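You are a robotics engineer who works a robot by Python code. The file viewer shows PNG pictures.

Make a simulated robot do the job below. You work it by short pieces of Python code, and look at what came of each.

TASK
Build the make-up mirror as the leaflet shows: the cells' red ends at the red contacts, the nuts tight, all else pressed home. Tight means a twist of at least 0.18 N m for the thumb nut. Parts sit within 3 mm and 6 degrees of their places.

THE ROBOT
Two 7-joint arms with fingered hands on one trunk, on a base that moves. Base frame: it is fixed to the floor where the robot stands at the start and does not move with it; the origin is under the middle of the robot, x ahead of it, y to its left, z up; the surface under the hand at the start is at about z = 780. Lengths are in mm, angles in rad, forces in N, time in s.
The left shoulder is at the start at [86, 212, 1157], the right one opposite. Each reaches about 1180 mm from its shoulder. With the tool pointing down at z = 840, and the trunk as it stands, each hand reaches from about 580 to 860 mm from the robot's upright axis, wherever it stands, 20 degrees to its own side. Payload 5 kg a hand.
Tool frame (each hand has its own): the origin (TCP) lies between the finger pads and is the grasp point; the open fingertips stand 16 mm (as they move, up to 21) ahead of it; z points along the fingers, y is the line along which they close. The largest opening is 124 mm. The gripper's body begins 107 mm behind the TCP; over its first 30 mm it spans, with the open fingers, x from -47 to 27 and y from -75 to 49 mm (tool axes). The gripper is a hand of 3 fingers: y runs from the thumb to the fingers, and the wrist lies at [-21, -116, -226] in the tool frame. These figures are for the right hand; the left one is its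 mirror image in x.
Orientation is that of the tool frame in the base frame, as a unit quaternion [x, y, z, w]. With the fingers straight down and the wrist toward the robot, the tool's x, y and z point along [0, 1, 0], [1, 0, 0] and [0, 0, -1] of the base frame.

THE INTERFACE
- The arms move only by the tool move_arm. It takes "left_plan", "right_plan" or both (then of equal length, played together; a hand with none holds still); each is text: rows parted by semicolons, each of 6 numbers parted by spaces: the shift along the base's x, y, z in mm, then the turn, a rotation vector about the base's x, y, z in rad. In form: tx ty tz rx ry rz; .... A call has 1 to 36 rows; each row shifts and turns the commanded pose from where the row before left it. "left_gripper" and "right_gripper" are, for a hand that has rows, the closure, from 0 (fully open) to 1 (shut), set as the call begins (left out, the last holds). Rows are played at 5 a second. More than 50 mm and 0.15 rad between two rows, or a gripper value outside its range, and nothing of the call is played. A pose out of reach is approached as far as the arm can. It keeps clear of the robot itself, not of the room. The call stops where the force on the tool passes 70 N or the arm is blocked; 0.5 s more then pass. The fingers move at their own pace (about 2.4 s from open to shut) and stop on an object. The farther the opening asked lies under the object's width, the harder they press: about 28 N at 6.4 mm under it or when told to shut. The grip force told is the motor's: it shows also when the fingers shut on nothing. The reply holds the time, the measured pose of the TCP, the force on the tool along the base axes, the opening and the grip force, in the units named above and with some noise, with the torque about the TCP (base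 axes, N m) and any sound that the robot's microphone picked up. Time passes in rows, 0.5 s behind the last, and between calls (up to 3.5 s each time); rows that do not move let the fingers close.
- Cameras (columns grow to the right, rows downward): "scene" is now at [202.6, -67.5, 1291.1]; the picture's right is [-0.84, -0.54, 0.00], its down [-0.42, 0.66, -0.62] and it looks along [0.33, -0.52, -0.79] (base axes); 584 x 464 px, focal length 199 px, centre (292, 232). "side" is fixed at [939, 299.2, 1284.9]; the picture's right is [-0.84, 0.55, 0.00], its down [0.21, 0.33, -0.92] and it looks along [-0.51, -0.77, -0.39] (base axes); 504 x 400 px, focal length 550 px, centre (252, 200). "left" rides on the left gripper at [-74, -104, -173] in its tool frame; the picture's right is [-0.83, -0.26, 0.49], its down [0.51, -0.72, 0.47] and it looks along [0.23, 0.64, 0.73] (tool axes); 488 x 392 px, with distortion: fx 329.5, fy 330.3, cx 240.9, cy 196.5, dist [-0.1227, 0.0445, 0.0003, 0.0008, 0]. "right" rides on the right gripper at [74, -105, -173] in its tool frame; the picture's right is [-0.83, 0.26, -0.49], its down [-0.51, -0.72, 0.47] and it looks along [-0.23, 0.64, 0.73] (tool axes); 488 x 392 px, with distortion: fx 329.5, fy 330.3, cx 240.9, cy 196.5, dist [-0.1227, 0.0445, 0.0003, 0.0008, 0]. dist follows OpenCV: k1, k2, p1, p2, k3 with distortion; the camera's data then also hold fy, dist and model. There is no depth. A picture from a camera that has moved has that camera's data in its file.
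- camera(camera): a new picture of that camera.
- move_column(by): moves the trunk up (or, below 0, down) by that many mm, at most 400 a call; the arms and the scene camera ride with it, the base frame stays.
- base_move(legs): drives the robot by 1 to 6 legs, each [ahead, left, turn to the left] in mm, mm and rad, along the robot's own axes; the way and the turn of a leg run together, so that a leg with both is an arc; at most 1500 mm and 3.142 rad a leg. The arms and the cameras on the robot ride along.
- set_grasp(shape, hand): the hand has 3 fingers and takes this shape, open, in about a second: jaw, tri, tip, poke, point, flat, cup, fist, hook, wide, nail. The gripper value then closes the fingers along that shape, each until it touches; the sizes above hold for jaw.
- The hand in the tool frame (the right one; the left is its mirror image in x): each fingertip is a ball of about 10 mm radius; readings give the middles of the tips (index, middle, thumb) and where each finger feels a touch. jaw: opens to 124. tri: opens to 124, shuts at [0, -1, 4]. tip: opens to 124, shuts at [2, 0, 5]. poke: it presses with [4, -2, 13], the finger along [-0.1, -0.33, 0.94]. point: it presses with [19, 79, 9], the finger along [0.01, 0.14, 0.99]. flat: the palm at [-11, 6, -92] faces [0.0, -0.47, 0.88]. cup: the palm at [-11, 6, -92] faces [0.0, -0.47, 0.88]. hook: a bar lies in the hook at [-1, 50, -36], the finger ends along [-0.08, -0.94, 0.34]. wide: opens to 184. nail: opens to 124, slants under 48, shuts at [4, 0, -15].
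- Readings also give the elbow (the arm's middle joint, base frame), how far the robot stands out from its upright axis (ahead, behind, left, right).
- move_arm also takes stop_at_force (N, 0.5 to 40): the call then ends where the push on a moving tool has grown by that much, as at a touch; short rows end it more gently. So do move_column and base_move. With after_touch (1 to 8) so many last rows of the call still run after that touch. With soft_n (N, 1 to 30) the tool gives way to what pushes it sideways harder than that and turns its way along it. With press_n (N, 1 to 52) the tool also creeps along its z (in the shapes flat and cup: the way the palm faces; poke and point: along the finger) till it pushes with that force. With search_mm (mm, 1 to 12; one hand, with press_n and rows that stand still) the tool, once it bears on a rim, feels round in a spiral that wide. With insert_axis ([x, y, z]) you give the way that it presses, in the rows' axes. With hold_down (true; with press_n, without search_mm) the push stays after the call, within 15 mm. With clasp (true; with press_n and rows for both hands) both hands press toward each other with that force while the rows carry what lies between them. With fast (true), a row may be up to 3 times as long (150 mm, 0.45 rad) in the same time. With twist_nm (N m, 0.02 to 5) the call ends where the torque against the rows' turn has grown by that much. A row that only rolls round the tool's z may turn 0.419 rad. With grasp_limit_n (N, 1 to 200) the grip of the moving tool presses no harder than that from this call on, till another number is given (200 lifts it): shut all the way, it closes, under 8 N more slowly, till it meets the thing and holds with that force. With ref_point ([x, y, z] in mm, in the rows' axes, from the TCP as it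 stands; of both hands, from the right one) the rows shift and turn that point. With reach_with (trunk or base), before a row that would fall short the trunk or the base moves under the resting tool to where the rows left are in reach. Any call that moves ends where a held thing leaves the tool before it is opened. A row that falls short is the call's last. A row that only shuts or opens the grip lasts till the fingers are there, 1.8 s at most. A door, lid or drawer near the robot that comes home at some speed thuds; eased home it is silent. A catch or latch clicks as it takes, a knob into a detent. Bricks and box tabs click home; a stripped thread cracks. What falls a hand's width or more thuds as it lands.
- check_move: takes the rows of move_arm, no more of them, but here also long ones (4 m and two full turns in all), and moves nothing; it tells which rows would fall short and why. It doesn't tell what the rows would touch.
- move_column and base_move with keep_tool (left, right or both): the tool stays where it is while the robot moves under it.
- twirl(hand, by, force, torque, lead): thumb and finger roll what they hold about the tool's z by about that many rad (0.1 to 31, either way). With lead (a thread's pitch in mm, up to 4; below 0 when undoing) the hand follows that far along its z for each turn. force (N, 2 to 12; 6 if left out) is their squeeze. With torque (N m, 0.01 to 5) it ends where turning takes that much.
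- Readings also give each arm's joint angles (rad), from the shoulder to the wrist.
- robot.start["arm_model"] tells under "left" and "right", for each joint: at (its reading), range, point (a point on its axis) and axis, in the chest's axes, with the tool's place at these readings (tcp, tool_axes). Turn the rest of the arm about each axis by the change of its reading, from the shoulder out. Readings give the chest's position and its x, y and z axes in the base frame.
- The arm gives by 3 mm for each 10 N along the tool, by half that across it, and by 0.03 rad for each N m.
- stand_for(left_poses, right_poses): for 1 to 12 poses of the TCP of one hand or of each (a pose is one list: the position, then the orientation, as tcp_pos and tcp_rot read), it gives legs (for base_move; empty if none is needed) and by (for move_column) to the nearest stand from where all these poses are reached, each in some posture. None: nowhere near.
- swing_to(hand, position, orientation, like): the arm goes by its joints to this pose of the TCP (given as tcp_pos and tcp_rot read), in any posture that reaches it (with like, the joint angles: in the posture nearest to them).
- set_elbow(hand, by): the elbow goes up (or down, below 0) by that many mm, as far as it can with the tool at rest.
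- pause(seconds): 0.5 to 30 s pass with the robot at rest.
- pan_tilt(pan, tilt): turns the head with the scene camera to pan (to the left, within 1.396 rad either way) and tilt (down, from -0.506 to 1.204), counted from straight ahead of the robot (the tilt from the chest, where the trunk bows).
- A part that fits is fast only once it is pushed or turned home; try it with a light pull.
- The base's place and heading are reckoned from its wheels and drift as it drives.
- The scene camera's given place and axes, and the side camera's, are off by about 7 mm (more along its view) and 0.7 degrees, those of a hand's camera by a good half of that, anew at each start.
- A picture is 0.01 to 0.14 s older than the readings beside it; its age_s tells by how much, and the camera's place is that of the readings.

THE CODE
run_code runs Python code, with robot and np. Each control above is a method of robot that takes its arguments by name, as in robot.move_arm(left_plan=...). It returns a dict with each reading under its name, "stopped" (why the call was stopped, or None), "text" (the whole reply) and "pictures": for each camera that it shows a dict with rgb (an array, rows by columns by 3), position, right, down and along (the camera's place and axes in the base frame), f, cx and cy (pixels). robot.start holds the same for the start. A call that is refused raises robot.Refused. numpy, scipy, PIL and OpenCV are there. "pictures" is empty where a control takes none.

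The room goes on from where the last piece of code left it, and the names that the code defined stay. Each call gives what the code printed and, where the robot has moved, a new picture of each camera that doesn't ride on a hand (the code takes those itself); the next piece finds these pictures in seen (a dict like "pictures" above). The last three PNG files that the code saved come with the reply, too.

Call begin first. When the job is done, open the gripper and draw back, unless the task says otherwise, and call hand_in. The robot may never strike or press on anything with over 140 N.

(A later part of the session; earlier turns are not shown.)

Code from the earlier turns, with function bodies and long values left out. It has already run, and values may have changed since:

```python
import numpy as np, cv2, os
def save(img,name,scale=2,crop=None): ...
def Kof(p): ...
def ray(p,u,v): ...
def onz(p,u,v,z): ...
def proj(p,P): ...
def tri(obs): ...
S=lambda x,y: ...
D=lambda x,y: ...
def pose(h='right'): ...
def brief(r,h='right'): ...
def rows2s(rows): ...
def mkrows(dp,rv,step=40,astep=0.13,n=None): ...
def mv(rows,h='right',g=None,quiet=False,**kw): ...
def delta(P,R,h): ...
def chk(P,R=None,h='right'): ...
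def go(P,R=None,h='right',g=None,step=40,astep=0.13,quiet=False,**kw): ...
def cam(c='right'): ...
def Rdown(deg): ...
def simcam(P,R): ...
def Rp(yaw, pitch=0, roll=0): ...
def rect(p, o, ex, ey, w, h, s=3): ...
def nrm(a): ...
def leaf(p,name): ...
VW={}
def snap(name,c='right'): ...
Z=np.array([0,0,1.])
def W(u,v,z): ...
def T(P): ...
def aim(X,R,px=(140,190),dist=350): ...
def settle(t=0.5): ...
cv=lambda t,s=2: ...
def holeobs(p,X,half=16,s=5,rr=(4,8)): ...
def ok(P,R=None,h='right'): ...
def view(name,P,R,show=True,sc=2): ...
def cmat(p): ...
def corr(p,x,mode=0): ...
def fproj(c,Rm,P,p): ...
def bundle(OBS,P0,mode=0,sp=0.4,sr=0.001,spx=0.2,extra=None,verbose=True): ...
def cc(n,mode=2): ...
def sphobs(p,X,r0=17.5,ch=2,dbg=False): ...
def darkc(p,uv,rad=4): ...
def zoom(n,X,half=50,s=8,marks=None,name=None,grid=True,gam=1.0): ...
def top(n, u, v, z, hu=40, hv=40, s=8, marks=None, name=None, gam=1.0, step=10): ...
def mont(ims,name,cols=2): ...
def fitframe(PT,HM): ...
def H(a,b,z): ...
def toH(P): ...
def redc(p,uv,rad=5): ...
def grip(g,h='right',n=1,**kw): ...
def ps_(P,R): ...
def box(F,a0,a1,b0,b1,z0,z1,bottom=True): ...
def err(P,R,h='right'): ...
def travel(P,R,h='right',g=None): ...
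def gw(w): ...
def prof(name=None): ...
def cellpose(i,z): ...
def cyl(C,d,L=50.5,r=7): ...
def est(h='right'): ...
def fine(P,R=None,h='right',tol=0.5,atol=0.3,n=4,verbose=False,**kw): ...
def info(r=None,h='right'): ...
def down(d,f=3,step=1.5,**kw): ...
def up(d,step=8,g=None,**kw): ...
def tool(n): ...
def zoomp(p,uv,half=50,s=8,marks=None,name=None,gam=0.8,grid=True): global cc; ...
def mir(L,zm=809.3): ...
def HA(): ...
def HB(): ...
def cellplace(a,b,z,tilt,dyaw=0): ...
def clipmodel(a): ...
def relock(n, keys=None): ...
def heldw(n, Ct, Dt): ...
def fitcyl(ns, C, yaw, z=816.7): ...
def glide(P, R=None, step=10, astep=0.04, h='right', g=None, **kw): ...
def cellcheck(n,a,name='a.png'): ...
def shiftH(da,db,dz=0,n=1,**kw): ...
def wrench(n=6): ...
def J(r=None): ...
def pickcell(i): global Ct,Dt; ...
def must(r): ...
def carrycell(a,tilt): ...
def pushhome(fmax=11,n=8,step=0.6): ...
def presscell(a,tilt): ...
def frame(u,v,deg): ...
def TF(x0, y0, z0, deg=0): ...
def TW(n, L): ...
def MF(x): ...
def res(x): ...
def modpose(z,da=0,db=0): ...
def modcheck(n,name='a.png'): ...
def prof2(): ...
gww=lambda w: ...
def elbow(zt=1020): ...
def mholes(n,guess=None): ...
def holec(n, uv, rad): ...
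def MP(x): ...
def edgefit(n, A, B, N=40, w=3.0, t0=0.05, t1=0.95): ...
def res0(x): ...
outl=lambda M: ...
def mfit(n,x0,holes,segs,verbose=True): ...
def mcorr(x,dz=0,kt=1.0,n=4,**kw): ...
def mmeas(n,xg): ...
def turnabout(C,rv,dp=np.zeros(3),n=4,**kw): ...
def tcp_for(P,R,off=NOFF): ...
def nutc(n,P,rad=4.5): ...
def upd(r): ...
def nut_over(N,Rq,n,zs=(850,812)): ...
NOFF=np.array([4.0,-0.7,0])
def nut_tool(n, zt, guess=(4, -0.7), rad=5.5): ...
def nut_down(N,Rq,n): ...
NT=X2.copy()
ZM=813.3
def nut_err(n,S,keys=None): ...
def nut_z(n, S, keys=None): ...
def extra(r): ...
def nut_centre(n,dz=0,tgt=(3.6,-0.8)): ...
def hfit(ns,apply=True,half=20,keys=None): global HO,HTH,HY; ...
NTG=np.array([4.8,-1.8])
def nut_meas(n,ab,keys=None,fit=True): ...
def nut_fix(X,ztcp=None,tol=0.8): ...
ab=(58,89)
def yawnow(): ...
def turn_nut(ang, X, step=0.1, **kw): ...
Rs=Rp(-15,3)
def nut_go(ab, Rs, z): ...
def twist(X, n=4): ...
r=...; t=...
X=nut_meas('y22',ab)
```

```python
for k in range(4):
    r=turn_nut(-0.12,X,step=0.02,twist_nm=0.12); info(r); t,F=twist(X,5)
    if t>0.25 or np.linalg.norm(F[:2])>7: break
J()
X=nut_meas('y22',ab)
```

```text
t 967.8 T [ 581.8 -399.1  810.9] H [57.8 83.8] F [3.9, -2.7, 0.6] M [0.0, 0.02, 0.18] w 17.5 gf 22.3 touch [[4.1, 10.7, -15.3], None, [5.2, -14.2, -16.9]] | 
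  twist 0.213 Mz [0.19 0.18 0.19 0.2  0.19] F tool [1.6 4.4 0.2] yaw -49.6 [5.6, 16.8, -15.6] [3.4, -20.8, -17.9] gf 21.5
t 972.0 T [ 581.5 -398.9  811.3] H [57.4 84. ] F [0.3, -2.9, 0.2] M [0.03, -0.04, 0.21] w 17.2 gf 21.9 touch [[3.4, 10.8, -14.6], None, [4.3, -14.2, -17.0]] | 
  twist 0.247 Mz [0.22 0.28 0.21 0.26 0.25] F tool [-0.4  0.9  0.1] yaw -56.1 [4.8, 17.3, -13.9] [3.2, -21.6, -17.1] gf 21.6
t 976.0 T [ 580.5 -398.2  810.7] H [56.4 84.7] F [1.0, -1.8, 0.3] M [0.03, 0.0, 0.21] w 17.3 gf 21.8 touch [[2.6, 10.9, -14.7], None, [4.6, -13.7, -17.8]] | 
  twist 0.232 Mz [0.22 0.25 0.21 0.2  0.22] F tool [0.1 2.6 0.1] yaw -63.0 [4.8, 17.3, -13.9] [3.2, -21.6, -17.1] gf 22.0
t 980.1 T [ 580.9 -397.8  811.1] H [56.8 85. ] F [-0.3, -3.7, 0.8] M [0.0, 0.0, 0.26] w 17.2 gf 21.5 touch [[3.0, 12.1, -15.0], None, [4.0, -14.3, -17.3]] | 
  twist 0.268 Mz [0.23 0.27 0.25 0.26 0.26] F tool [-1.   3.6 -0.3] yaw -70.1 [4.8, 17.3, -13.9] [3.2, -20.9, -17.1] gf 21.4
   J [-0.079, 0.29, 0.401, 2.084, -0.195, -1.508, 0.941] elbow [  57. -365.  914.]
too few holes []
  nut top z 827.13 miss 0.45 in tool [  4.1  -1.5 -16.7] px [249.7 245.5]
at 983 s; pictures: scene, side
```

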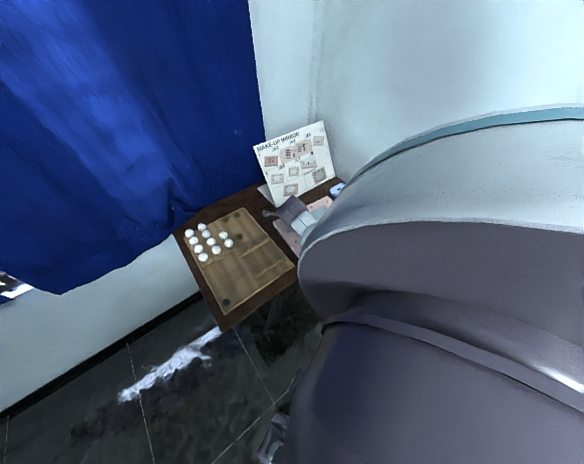

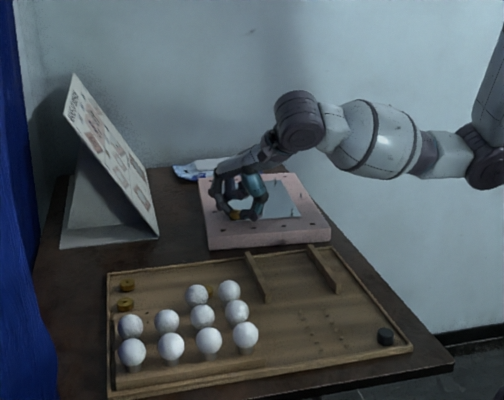

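```python
def nut_release():
    grip(gw(40),n=2,grasp_limit_n=200); info()
    must(up(10,step=3,stop_at_force=4)); must(up(50,step=15))
nut_release()
travel(np.r_[est()[0][:2],900],Rp(-18)); J()
snap('y23'); hfit('y23')
grip(gw(36))
Rq=Rp(-16,2)
N2=W(680.4,-166.9,797.7)
def tcp_for(P,R,off=None):
    # TCP at height P[2] so that the pinch's middle (tool z=-15) is over P
    off=NOFF if off is None else off
    Q=np.array(P,float)-R.apply([off[0],off[1],-15]); Q[2]=P[2]; return Q
travel(W(680,-185,900),Rq); J()
N2=nut_over(N2,Rq,'y24',zs=(856,815))
p=cam('side'); zoomp(p,(205,280),half=70,s=7,name='z2.png');
```

```text
t 984.7 T [ 580.5 -396.4  811.3] H [56.3 86.4] F [0.25, -1.17, 0.47] M [-0.01, -0.01, 0.02] w 41.2 gf 0.1 touch None | 
t 986.0 T [ 581.2 -398.2  821.1] H [57.1 84.6] F [-0.3, -0.3, -0.6] M [-0.03, 0.03, 0.0] w 41.1 gf 0.1 touch None | 
t 987.2 T [ 580.6 -398.1  870.1] H [56.5 84.7] F [0.6, 0.2, 0.5] M [-0.03, 0.01, 0.03] w 41.1 gf 0.1 touch None | 
   J [-0.291, 0.606, 0.593, 2.161, 0.641, -1.264, 0.253] elbow [  49. -513. 1011.]
hfit ['L1', 'L2', 'L3', 'R3'] moved [-0.6  0.4] -0.08 | from start [ 2.4 -7.1] -2.11 max res 0.2
   J [0.169, 0.555, 0.073, 2.089, 0.307, -1.41, 0.463] elbow [ 202. -423.  955.]
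856 nut [ 682.  -167.3  797.7] dark [2 0 0]
815 nut [ 680.7 -166.6  797.7] dark [10  5  0]
t 996.5 T [ 683.3 -170.6  813.3] H [142.8 319. ] F [-0.03, -0.14, -0.11] M [-0.04, 0.01, -0.04] w 35.4 gf 0.0 touch None | 
   J [0.134, 0.494, 0.016, 1.963, 0.22, -1.244, 0.463] elbow [ 178. -404.  942.]
at 996 s; pictures: scene, side, z1.png, z2.png
```

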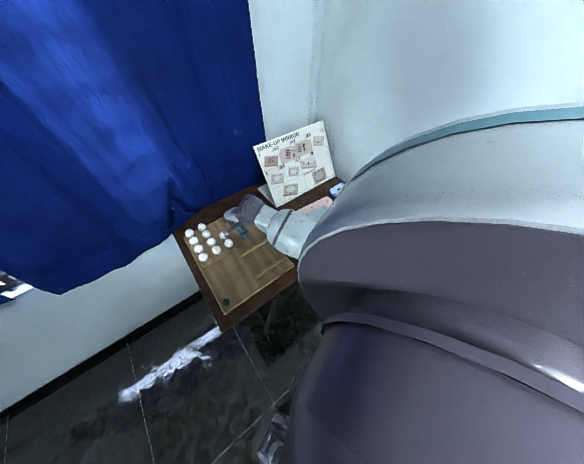

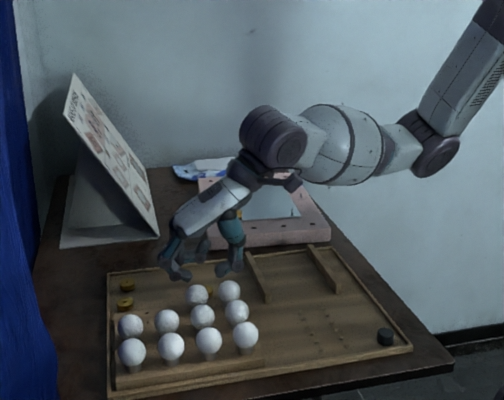

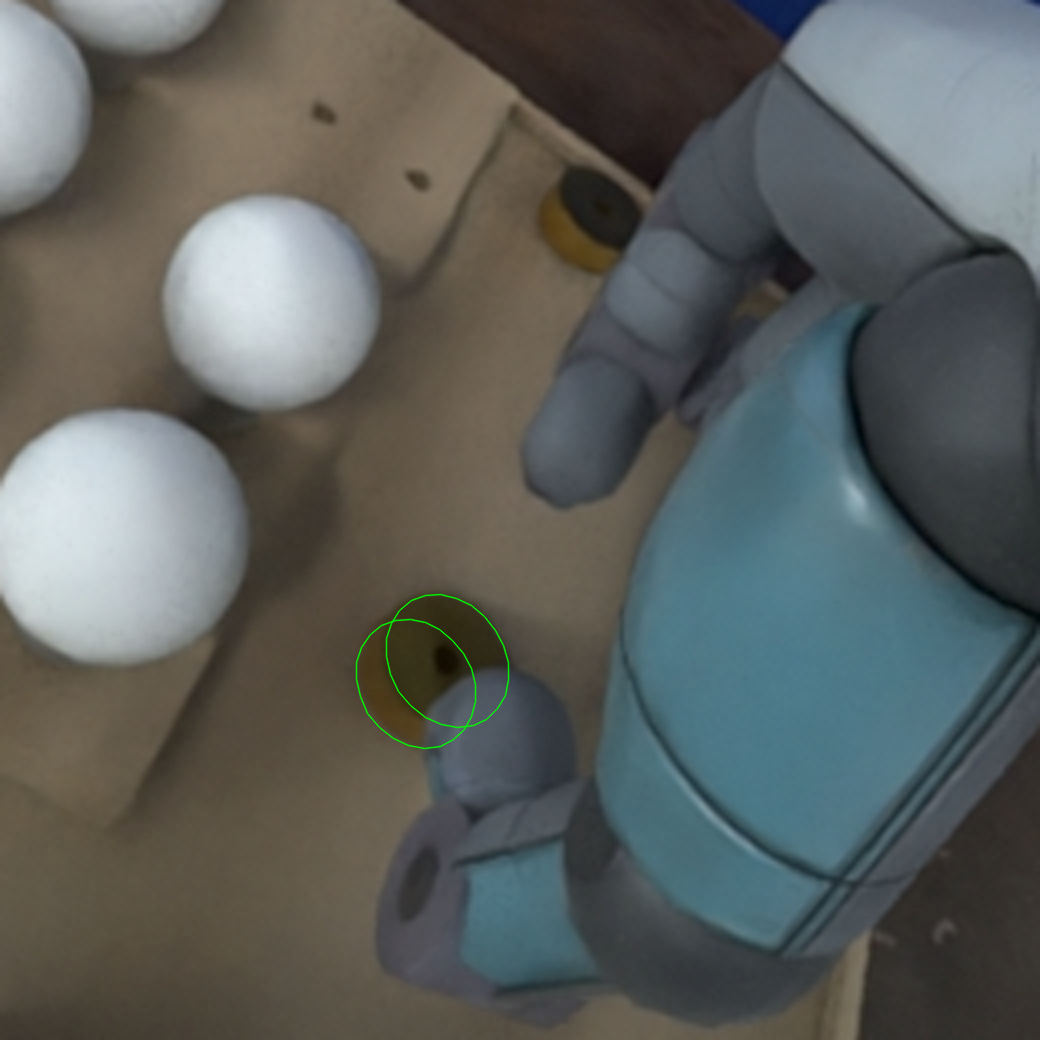

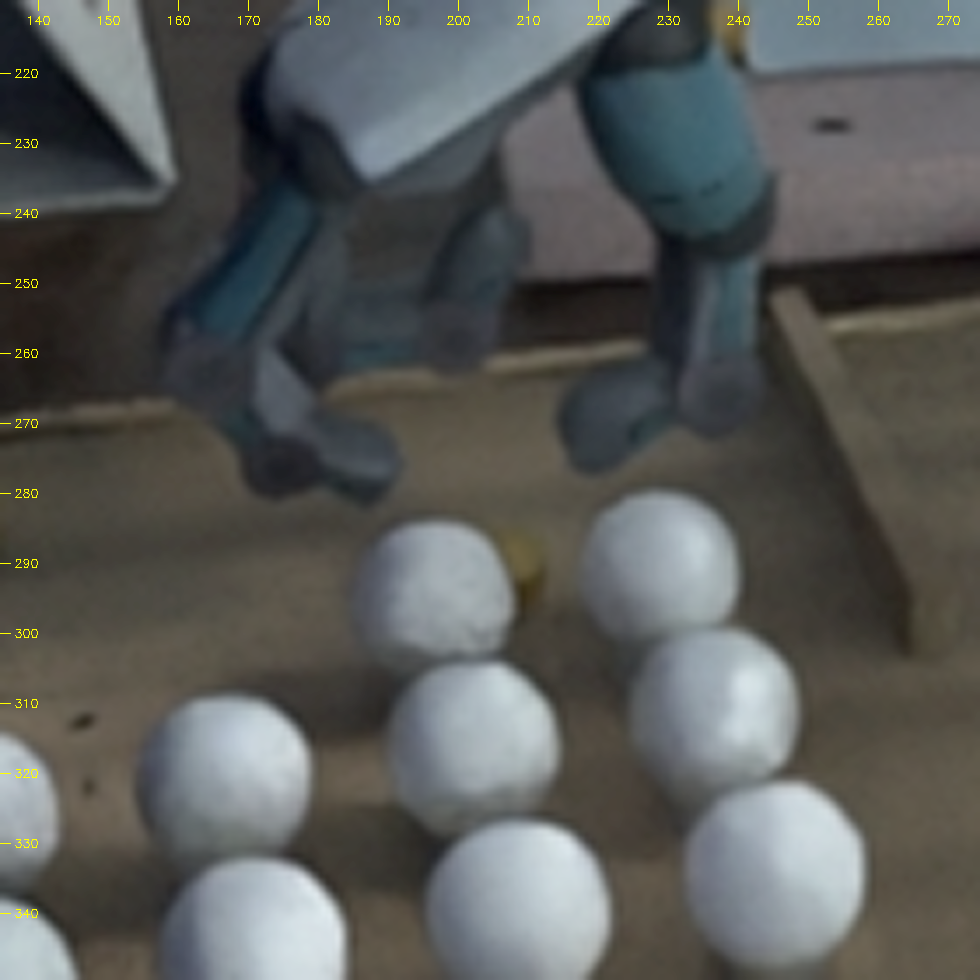

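```python
def nut_pick(n):
    global NT
    r=mv([[0]*6]*8,g=1.0,quiet=True,grasp_limit_n=5,press_n=3); info(r)
    r=settle(); 
    if r['right_grip_force']<3: r=mv([[0]*6]*8,quiet=True); info(r)
    snap(n); X,uv=nut_tool(n,est()[0][2]-797.7); print(X.round(1),uv.round(1))
    a=zoom(n,(244,240),half=45,s=7,gam=0.7)
    r=up(24,step=6); settle(); info()
    snap(n+'b'); NT,uv=nut_tool(n+'b',X[2]); print(NT.round(1),uv.round(1))
    b=zoom(n+'b',(244,240),half=45,s=7,gam=0.7); mont([a,b],'z2.png')
nut_down(N2,Rq,'y25')
X,uv=nut_tool('y25',est()[0][2]-797.7)
if np.linalg.norm(X[:2]-NOFF[:2])<2.8 and est()[0][2]<783: nut_pick('y26')
```

```text
off [-0.03  0.23]
t 1000.0 T [ 682.4 -170.2  784.4] H [141.8 319.3] F [-0.7, 0.6, -0.1] M [0.0, 0.04, 0.0] w 35.4 gf 0.1 touch None | 
t 1002.2 T [ 681.3 -170.7  780.9] H [140.7 318.7] F [-0.4, 0.1, -0.5] M [0.02, 0.04, 0.03] w 36.5 gf 0.0 touch [None, None, [3.3, -30.7, -6.9]] | stopped in row 9 (right hand): the force on the tool changed by as much as was asked; the commanded pose now lies on the row's line, as far along as the tool got
t 1002.8 T [ 681.2 -170.7  780.9] H [140.6 318.6] F [0.36, 0.25, 0.15] M [0.02, 0.0, 0.01] w 36.5 gf 0.0 touch None | 
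off [0.09 0.52] [  4.1  -0.2 -17. ] [[3.9, 27.4, -14.2], [-12.0, -5.1, -56.0], [2.6, -29.2, -16.6]]
t 1005.0 T [ 681.4 -170.3  780.6] H [140.9 319.1] F [0.59, -0.42, 3.47] M [0.03, -0.02, 0.02] w 20.0 gf 5.4 touch [[7.3, 10.1, -12.4], None, [2.1, -14.0, -15.6]] | 
[  3.8  -0.7 -17. ] [251.  245.2]
t 1006.7 T [ 680.6 -170.4  804. ] H [140.  318.9] F [0.8, -0.3, -0.9] M [0.03, -0.04, 0.0] w 19.7 gf 4.6 touch [[5.6, 10.5, -15.1], None, [2.9, -13.1, -16.8]] | 
t 1007.2 T [ 680.6 -170.3  803.9] H [140. 319.] F [-0.08, -0.06, -0.45] M [0.02, -0.01, 0.0] w 19.7 gf 5.0 touch [[5.7, 11.6, -15.7], None, [1.5, -12.9, -16.2]] | 
[  3.8  -0.6 -17. ] [251.1 245. ]
at 1007 s; pictures: scene, side, z1.png, z2.png
```

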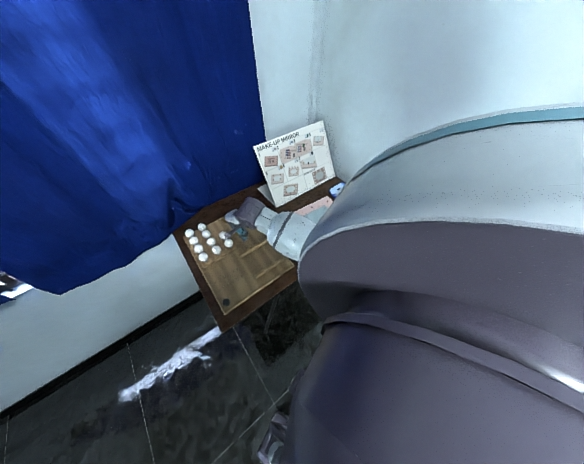

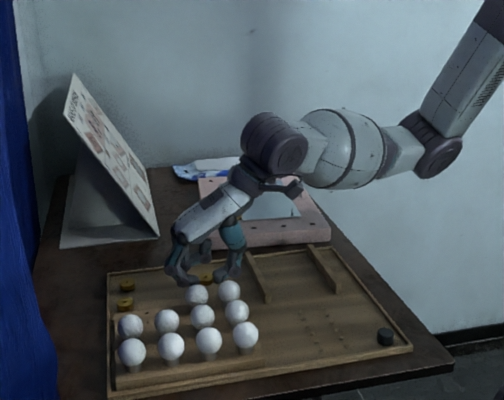

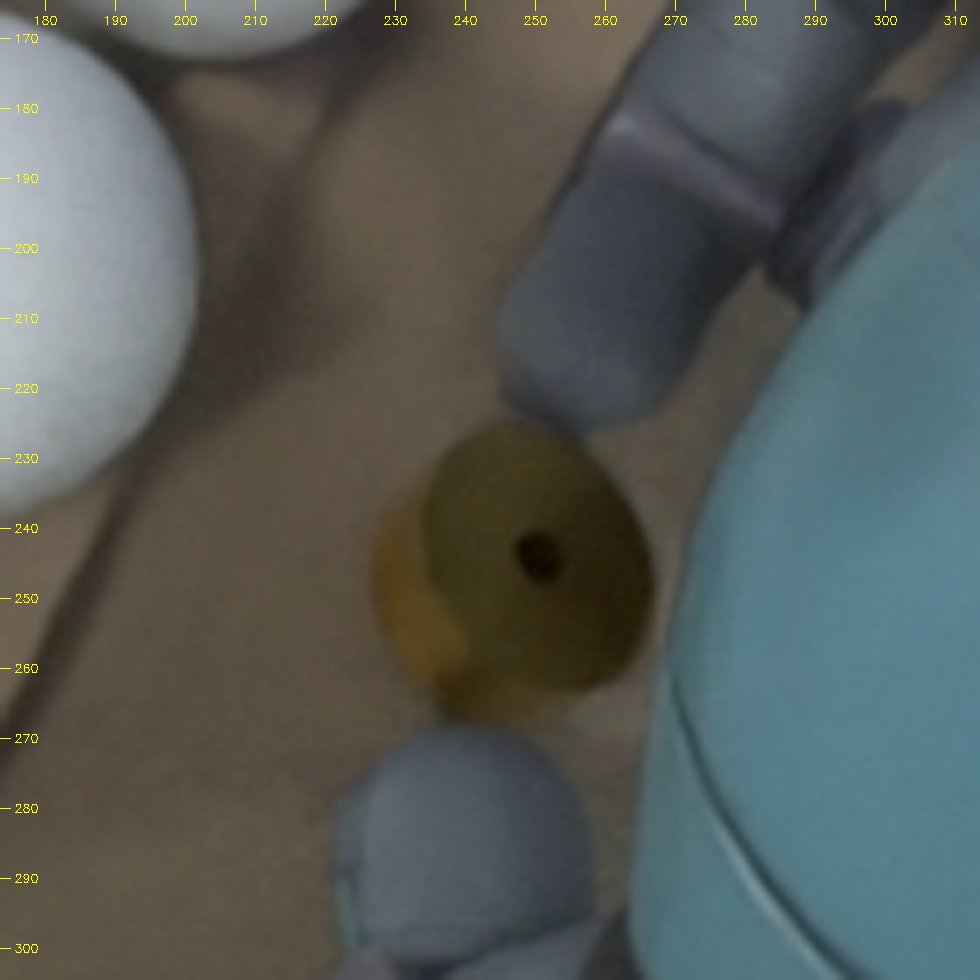

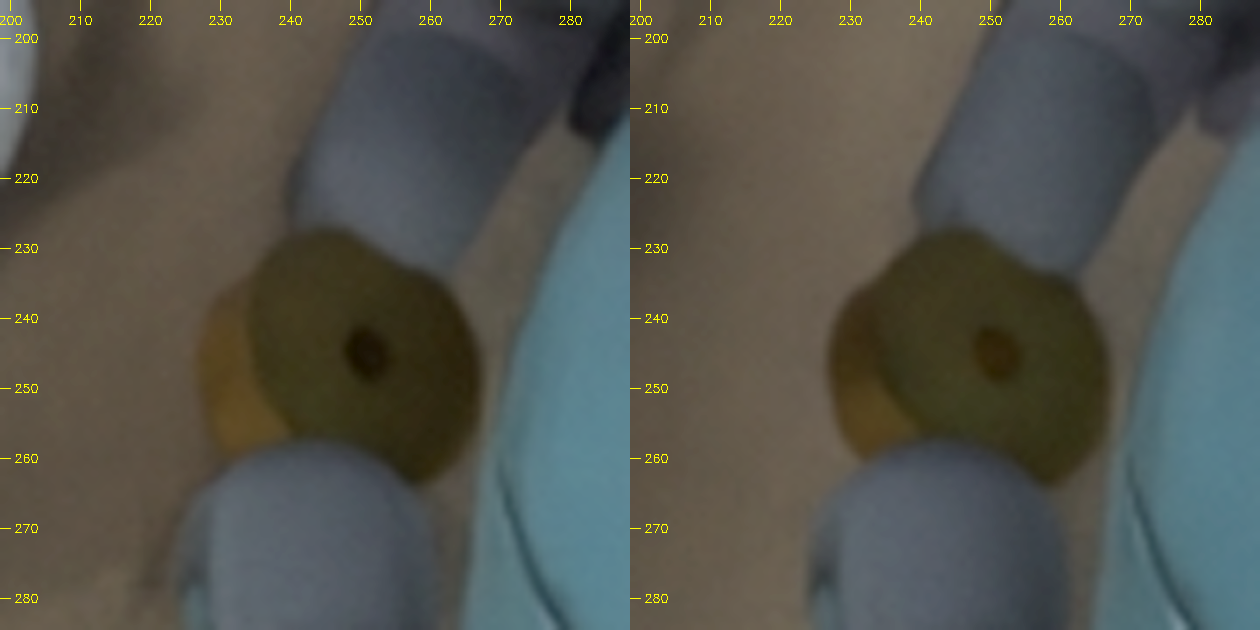

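```python
def nut_carry(ab,Rs,n,via=None):
    must(glide(np.r_[est()[0][:2],862],step=9))
    if via is not None: must(glide(via[0],via[1],step=12,astep=0.04))
    Pt=tcp_for(H(*ab,850),Rs,NT); 
    if not ok(Pt,Rs): raise RuntimeError('reach')
    must(glide(Pt,Rs,step=12,astep=0.04)); settle(); info(); J()
    snap(n); hfit(n); X,uv=nut_tool(n,NT[2],guess=NT[:2]); print(X.round(1),uv.round(1))
    zoom(n,(230,250),half=60,s=8,marks=cyl(H(*ab,818.9),Z,11.2,2.5),gam=0.7,name='z1.png'); save(VW[n]['rgb'],'w.png',2)
ab=(-58,-89); Rs=Rp(-20,2)
nut_carry(ab,Rs,'y27')
```

```text
t 1009.3 T [ 681.3 -171.2  860.5] H [140.8 318.2] F [0.4, 0.0, -0.7] M [0.0, 0.0, -0.01] w 19.7 gf 4.9 touch [[6.2, 11.7, -15.7], None, [1.8, -12.3, -17.6]] | 
t 1018.4 T [ 455.1 -564.1  849. ] H [-56.  -90.3] F [0.5, 0.8, -0.5] M [-0.02, 0.0, -0.01] w 19.0 gf 5.1 touch [[4.9, 9.3, -14.7], None, [2.0, -13.6, -16.0]] | 
t 1018.9 T [ 454.9 -564.2  848.9] H [-56.1 -90.4] F [-0.02, -0.37, -0.17] M [0.01, 0.0, -0.01] w 19.0 gf 5.5 touch [[6.0, 9.6, -15.2], None, [2.5, -13.7, -15.0]] | 
   J [-0.745, 0.529, 0.866, 2.033, 0.97, -0.853, -0.035] elbow [-107. -546. 1111.]
hfit ['L2', 'L3', 'B1', 'B2'] moved [-0.5 -1.9] 0.13 | from start [ 1.9 -9. ] -1.97 max res 0.76
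[  4.1  -1.8 -17. ] [250.3 246.4]
at 1019 s; pictures: scene, side, z1.png, w.png
```

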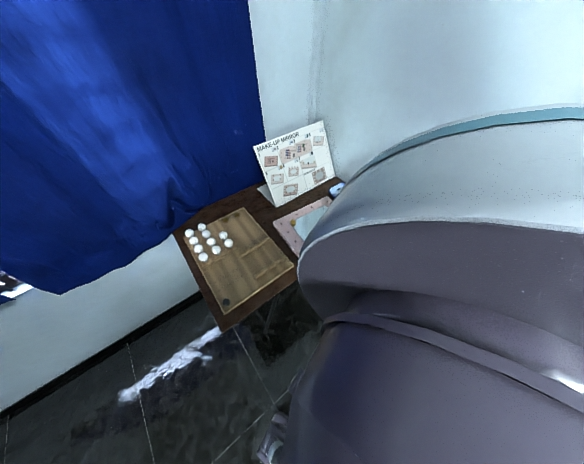

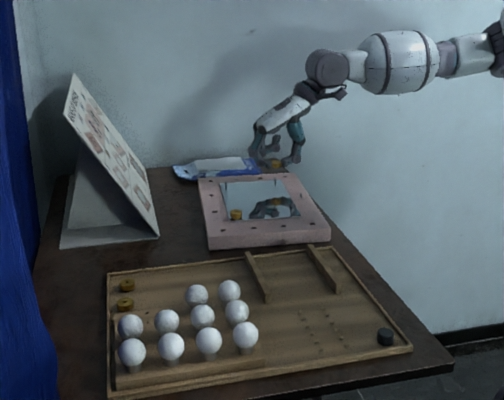

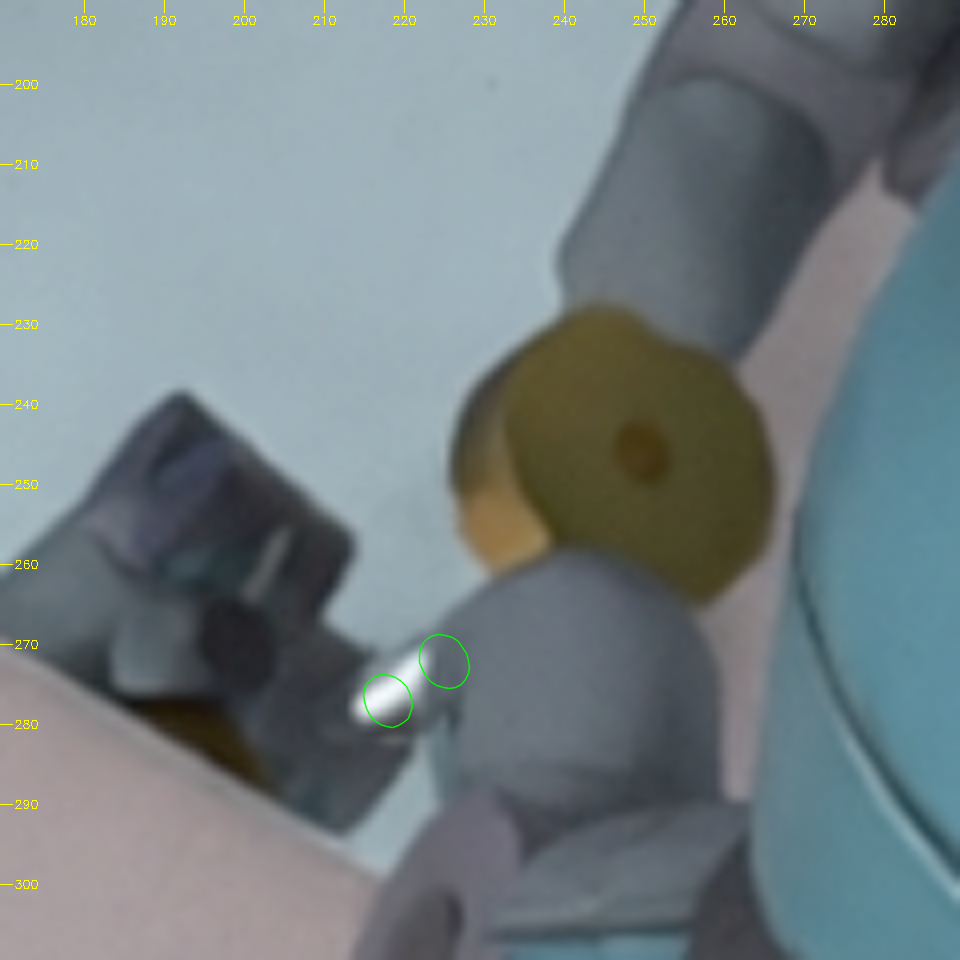

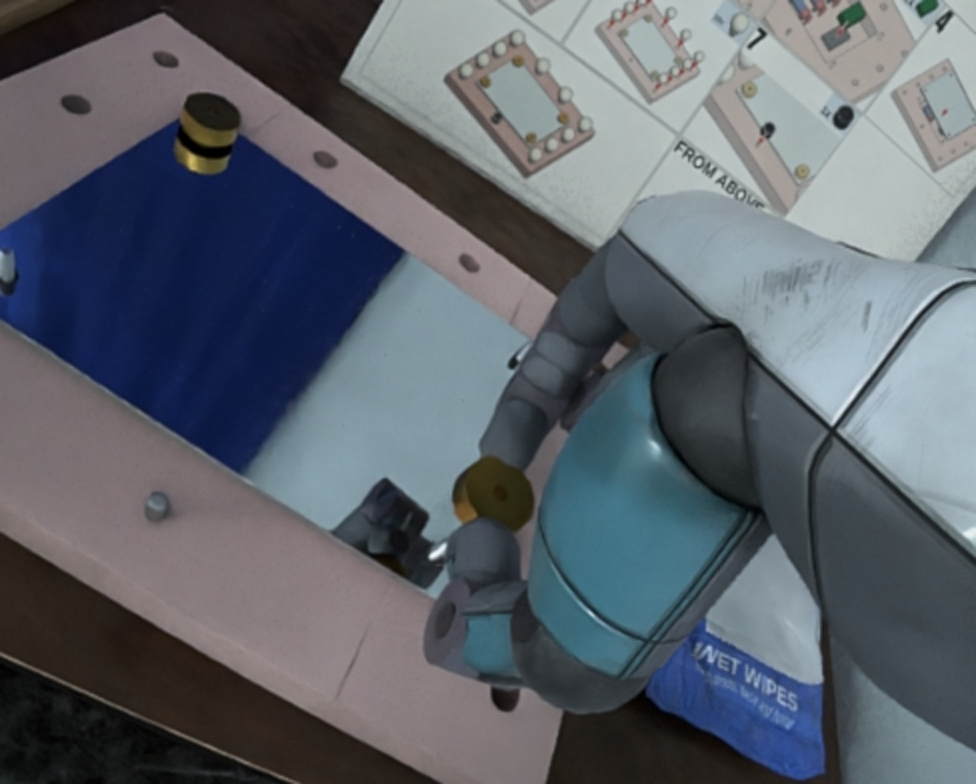

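```python
def nut_err(n,ab,bias=(0,0),keys=None):
    settle(); snap(n); relock(n,keys); X,uv=nut_tool(n,NT[2],guess=NT[:2])
    Pw=TW(n,[X])[0]; Pb=Pw-11.7*Z; e=toH(Pb)-np.array([ab[0]+bias[0],ab[1]+bias[1],824.5]); print(' nut tool',X.round(1),'bottom-stud',e.round(2))
    return e,Pb
def nut_set(ab,n,bias=(0,0),keys=None):
    e,Pb=nut_err(n,ab,bias,keys)
    r=shiftH(-e[0],-e[1],-(e[2]-8),n=5); info(r)
    e,Pb=nut_err(n,ab,bias,keys)
    r=shiftH(-e[0]*0.8,-e[1]*0.8,-(e[2]-3.5),n=3); info(r)
    e,Pb=nut_err(n,ab,bias,keys)
    if np.linalg.norm(e[:2])>1.0:
        r=shiftH(-e[0]*0.7,-e[1]*0.7,-1,n=2); info(r); e,Pb=nut_err(n,ab,bias,keys)
    a=zoom(n,(230,250),half=45,s=7,marks=cyl(H(*ab,818.9),Z,11.2,2.5)+mir([Pb],ZM),gam=0.7)
    r=down(e[2]+5.5,f=2.8,step=0.6); settle(); info()
    e,Pb=nut_err(n+'b',ab,bias,keys)
    b=zoom(n+'b',(230,250),half=45,s=7,marks=cyl(H(*ab,818.9),Z,11.2,2.5)+mir([Pb],ZM),gam=0.7); mont([a,b],'z1.png')
    return e
ZM=813.8
e=nut_set(ab,'y28',bias=(0.3,0.5))
```

```text
relock y28 ['L2', 'L3', 'B1', 'B2'] shift [-1.02 -0.4   0.7 ] rot mrad [ 0.5 -0.5  0.1] rms 0.18
 nut tool [  4.1  -1.7 -17. ] bottom-stud [-1.43  3.73 30.85]
t 1020.7 T [ 456.6 -568.1  827.3] H [-53.9 -92.1] F [0.0, -0.1, -0.4] M [0.03, -0.01, -0.01] w 19.1 gf 4.5 touch [[5.8, 11.5, -15.0], None, [2.2, -12.9, -17.7]] | 
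relock y28 ['L2', 'B1', 'B2'] shift [-0.66 -1.02 -0.29] rot mrad [ 0.1  0.1 -0.4] rms 0.08
 nut tool [  4.5  -0.8 -17. ] bottom-stud [ 1.03 -0.02  8.24]
t 1022.1 T [ 455.5 -568.4  822.6] H [-55.1 -92.5] F [-0.1, 0.6, 0.0] M [-0.03, 0.0, -0.01] w 19.1 gf 5.2 touch [[6.5, 11.1, -14.7], None, [1.9, -12.8, -17.9]] | 
relock y28 ['L2', 'B1', 'B2'] shift [-0.89 -0.95  0.51] rot mrad [-0.1 -0.2  0. ] rms 0.16
 nut tool [  4.2  -0.9 -17. ] bottom-stud [-0.21 -0.94  3.07]
t 1026.3 T [ 454.3 -567.8  812.6] H [-56.3 -92. ] F [-1.7, 1.8, -1.5] M [-0.02, -0.04, -0.03] w 19.1 gf 5.4 touch [[6.3, 9.8, -15.2], None, [3.1, -14.1, -16.0]] | stopped in row 15 (right hand): the force on the tool changed by as much as was asked; the commanded pose now lies on the row's line, as far along as the tool got
t 1026.8 T [ 454.3 -567.8  812.6] H [-56.3 -92. ] F [-1.89, 0.99, -1.55] M [-0.06, -0.05, -0.02] w 19.1 gf 5.0 touch [[5.7, 9.7, -15.3], None, [3.3, -13.1, -16.5]] | 
relock y28b ['L2', 'B1'] shift [ 0.43 -1.53 -0.01] rot mrad [-0.3 -0.1 -0.6] rms 0.1
 nut tool [  5.1  -2.2 -17. ] bottom-stud [-0.7   0.2  -6.17]
at 1027 s; pictures: scene, side, z1.png
```

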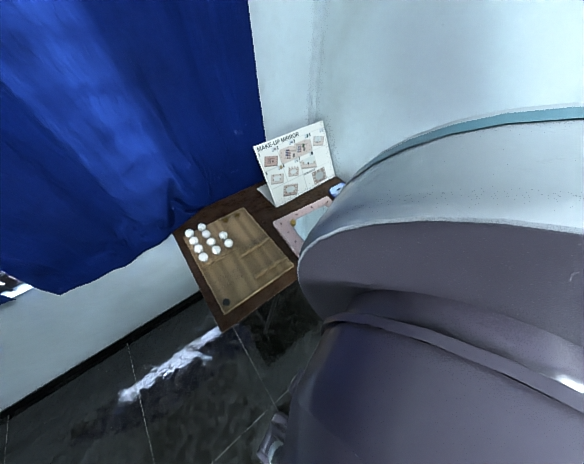

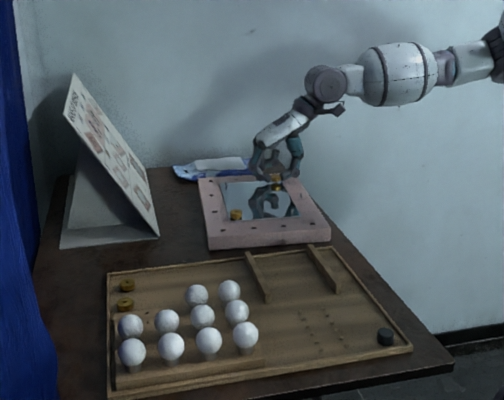

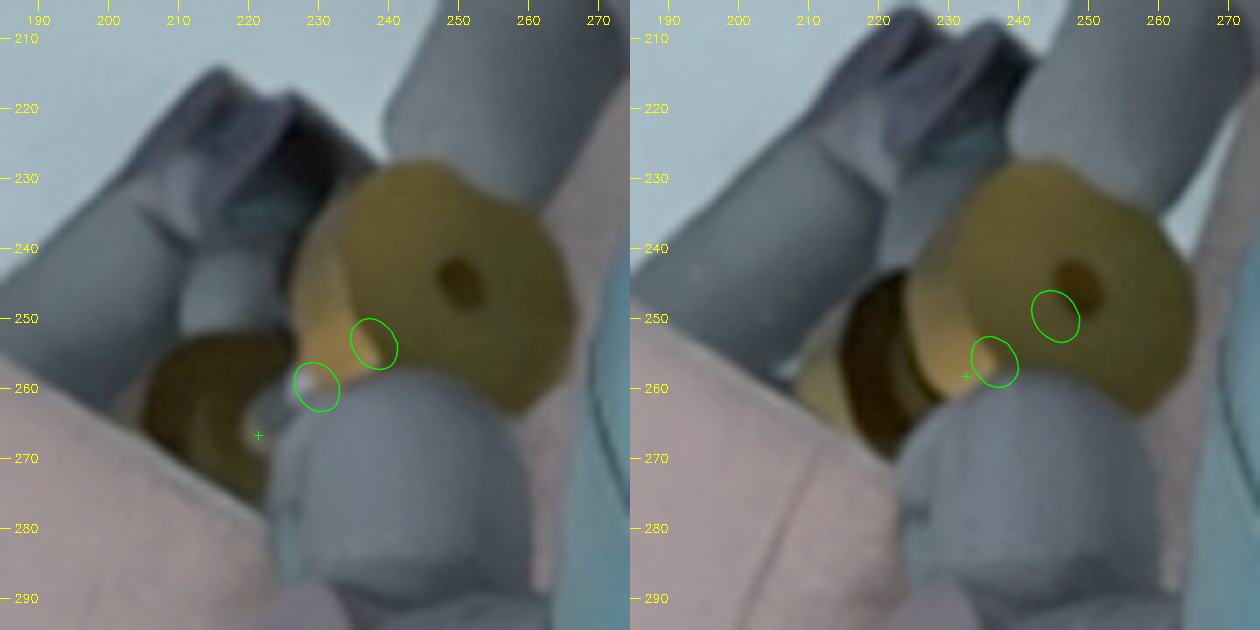

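```python
def nut_px(n,ztop):
    settle(); snap(n); q=tool(n); zt=est()[0][2]-ztop
    uv=holec(n,proj(q,np.array([NTG[0],NTG[1],zt]))[0],6.5); uv=holec(n,uv,5.5)
    X=onz(q,*uv,zt); print('  nut in tool',X.round(1),uv.round(1)); return X
def nut_run(n,z0=830.3,calls=8,by=6.0,ztcp=811.6,force=4):
    ztop=z0; tot=0
    for k in range(calls):
        r=upd(robot.twirl(hand='right',by=by,force=force,lead=0.1)); info(r)
        rolled=float([l for l in r['text'].split('\n') if l.startswith('fingers rolled')][0].split(':')[1]); tot+=rolled
        ztop=max(827.0,ztop-0.8*rolled/6.283)
        X=nut_px(n,ztop); hfit(n,apply=False)
        if np.linalg.norm(X[:2]-NTG)>5: print('far off'); break
        if 'stopped' in r['text']: break
        if np.linalg.norm(X[:2]-NTG)>1.6 or abs(est()[0][2]-ztcp)>1.2:
            nut_fix(X,ztcp,0.5); X=nut_px(n,ztop)
    print('total',tot)
    zoom(n,(240,250),half=45,s=9,gam=0.7,name='z1.png'); return X
X=nut_run('y29',calls=3)
```

```text
t 1051.7 T [ 454.5 -568.2  812.7] H [-56.  -92.4] F [-0.3, 1.1, -0.5] M [-0.03, -0.03, 0.0] w 25.2 gf 0.1 touch None | fingers rolled: 5.969 / strokes: 12
  nut in tool [  6.1  -3.  -16.3] [246.4 246.9]
hfit ['L2', 'B1', 'B2'] moved [-0.3  1. ] -0.01 | from start [ 1.6 -8. ] -1.98 max res 0.32
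t 1053.2 T [ 455.  -567.6  811. ] H [-55.6 -91.8] F [0.34, -0.02, 0.1] M [-0.01, 0.03, -0.01] w 29.0 gf 0.1 touch None | 
  nut in tool [  5.3  -1.6 -18.5] [250.  244.3]
t 1080.3 T [ 455.1 -567.7  811.1] H [-55.5 -91.8] F [0.45, -0.27, 0.17] M [0.04, 0.02, 0.02] w 26.2 gf 0.1 touch None | fingers rolled: 5.952 / strokes: 12
  nut in tool [  5.3  -1.3 -17.8] [249.6 244.4]
hfit ['B1', 'B2'] moved [-0.5  1.5] -0.14 | from start [ 1.4 -7.5] -2.12 max res 0.4
t 1107.4 T [ 455.1 -567.7  811.1] H [-55.5 -91.8] F [0.03, -0.7, 0.18] M [0.01, 0.01, -0.01] w 27.1 gf 0.1 touch None | fingers rolled: 5.986 / strokes: 12
  nut in tool [  5.5  -2.3 -17. ] [248.1 246. ]
hfit ['B1', 'B2'] moved [-0.4  1.5] -0.17 | from start [ 1.5 -7.5] -2.14 max res 0.44
total 17.907
at 1108 s; pictures: scene, side, z1.png
```

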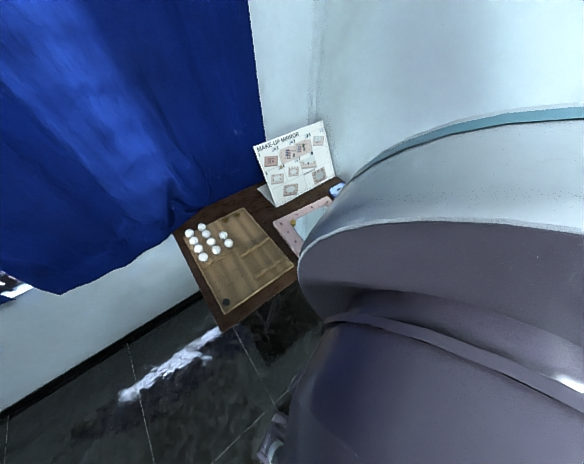

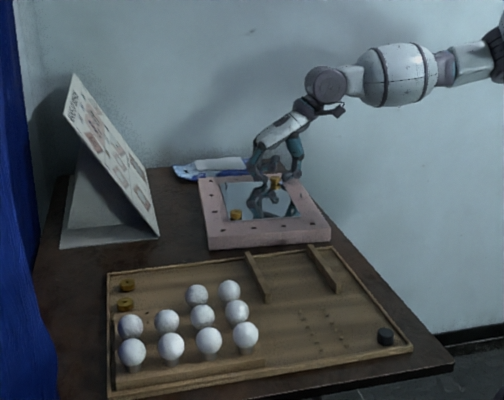

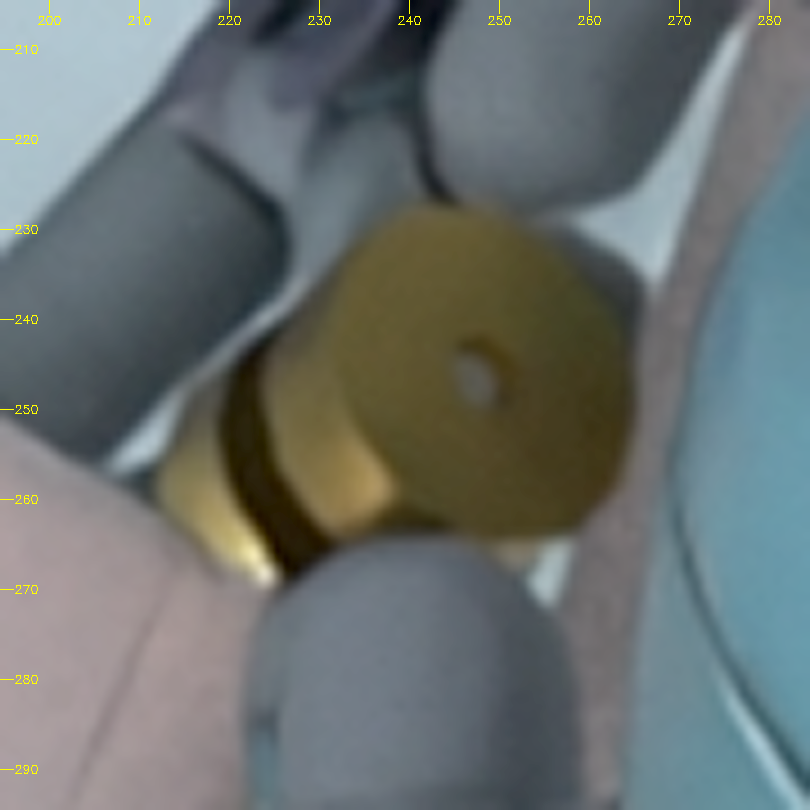

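```python
X=nut_run('y30',z0=827.3,calls=2,by=5.0)
```

```text
t 1132.7 T [ 455.1 -567.7  811.1] H [-55.5 -91.8] F [0.24, -0.5, -0.03] M [-0.01, 0.01, -0.01] w 28.2 gf 0.0 touch None | fingers rolled: 4.974 / strokes: 11
  nut in tool [  5.4  -1.7 -16. ] [247.7 245.8]
hfit ['B1', 'B2'] moved [-0.5  1.4] -0.12 | from start [ 1.5 -7.6] -2.09 max res 0.43
t 1146.2 T [ 455.1 -567.8  811.1] H [-55.5 -91.9] F [0.81, -0.33, 0.2] M [0.01, -0.01, 0.01] w 28.0 gf 0.0 touch None | fingers rolled: 2.897 / strokes: 5 / stopped: it turns too hard, or the strokes slip, at about 0.10 N m
  nut in tool [  5.3  -1.8 -16. ] [247.8 246. ]
hfit ['B1', 'B2'] moved [-0.4  1.7] -0.23 | from start [ 1.5 -7.3] -2.21 max res 0.39
total 7.871
at 1147 s; pictures: scene, side, z1.png
```

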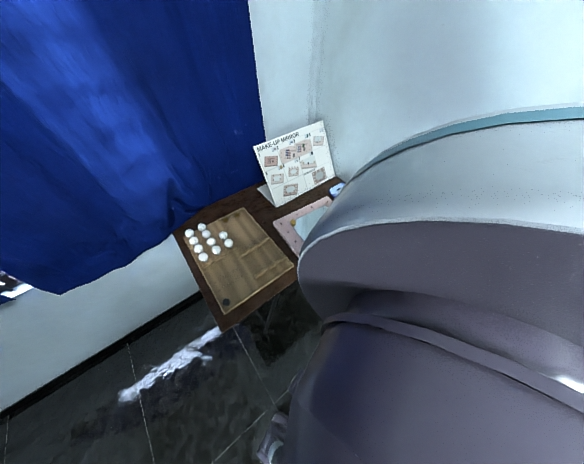

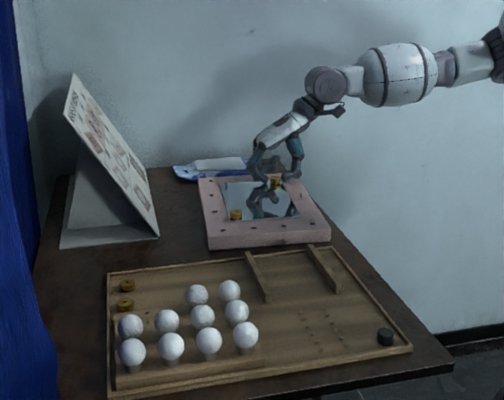

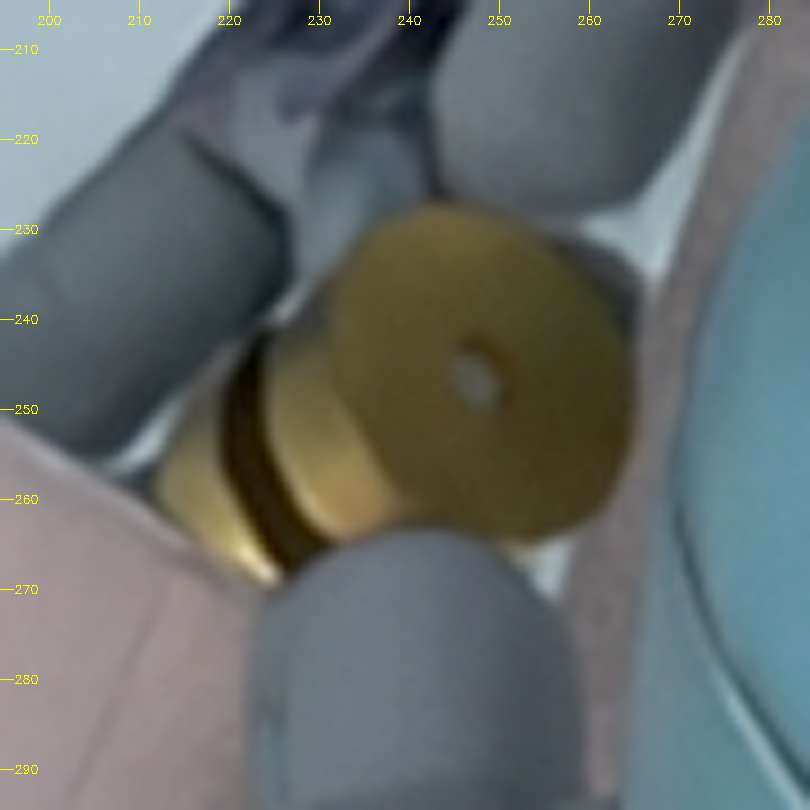

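```python
def nut_tight(n,X,steps=9,goal=0.25,yawmin=-66):
    r=grip(1.0,n=8,grasp_limit_n=22); 
    if r['right_grip_force']<18: r=grip(1.0,n=6)
    info(r); t,F=twist(X,2); hist=[]
    for k in range(steps):
        if yawnow()-7<yawmin: print('yaw limit'); break
        r=turn_nut(-0.12,X,step=0.02,twist_nm=0.2 if k==0 else 0.12)
        if r['stopped']: print(r['stopped'])
        t,F=twist(X,4 if t<0.19 else 6); hist.append(t)
        if np.linalg.norm(F[:2])>3.0:
            d=np.r_[F[:2],0]*0.2; mv([list(d)+[0,0,0],[0]*6],quiet=True)
        if (t>goal and len(hist)>1 and hist[-2]>goal-0.04) or t>goal+0.04 or np.linalg.norm(F[:2])>8: break
    info(); J(); return hist
for yw in (0,-40,-55,-70): print(yw,ok(pose()[0],Rp(yw,2)))
hist=nut_tight('y31',X)
```

```text
0 True
-40 True
-55 True
-70 True
t 1150.6 T [ 455.4 -567.7  810.9] H [-55.2 -91.8] F [1.49, -0.32, 0.0] M [0.02, 0.03, -0.01] w 17.8 gf 9.7 touch [[3.8, 10.6, -14.8], None, [4.5, -12.6, -16.4]] | 
  twist -0.019 Mz [-0.03 -0.02] F tool [-0.1  1.3  0.1] yaw -19.8 [5.0, 18.0, -14.2] [2.7, -22.3, -17.0] gf 9.8
  twist 0.133 Mz [0.12 0.14 0.12 0.1 ] F tool [-1.1  2.9  0.2] yaw -26.7 [6.3, 16.7, -13.7] [2.2, -21.5, -16.7] gf 21.7
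  twist 0.165 Mz [0.14 0.16 0.15 0.17] F tool [-1.8  2.8 -0.2] yaw -33.3 [5.6, 16.8, -14.3] [3.9, -21.1, -16.8] gf 22.2
  twist 0.170 Mz [0.16 0.2  0.18 0.15] F tool [-1.  -0.1 -0.5] yaw -40.3 [6.5, 17.0, -15.1] [3.9, -21.1, -16.8] gf 21.4
  twist 0.181 Mz [0.19 0.2  0.17 0.17] F tool [-0.3 -0.1 -0.2] yaw -47.2 [6.5, 17.0, -15.1] [3.1, -20.9, -17.1] gf 21.6
  twist 0.205 Mz [0.22 0.21 0.18 0.19] F tool [-2.8  2.2  0.1] yaw -54.1 [5.8, 17.1, -13.9] [3.5, -21.3, -17.0] gf 22.3
  twist 0.226 Mz [0.22 0.23 0.22 0.25 0.25 0.21] F tool [-0.3 -0.6 -0. ] yaw -61.2 [6.3, 17.0, -14.4] [3.5, -21.3, -17.0] gf 22.5
yaw limit
t 1176.4 T [ 451.9 -568.3  811.6] H [-58.6 -92.7] F [-1.18, 0.95, 0.47] M [0.01, 0.02, 0.21] w 17.0 gf 22.5 touch [[3.6, 11.4, -14.8], None, [6.7, -13.8, -16.3]] | 
   J [-0.4, 0.239, 0.831, 2.103, 0.243, -1.192, 0.565] elbow [ -82. -403.  967.]
at 1176 s; pictures: scene, side
```

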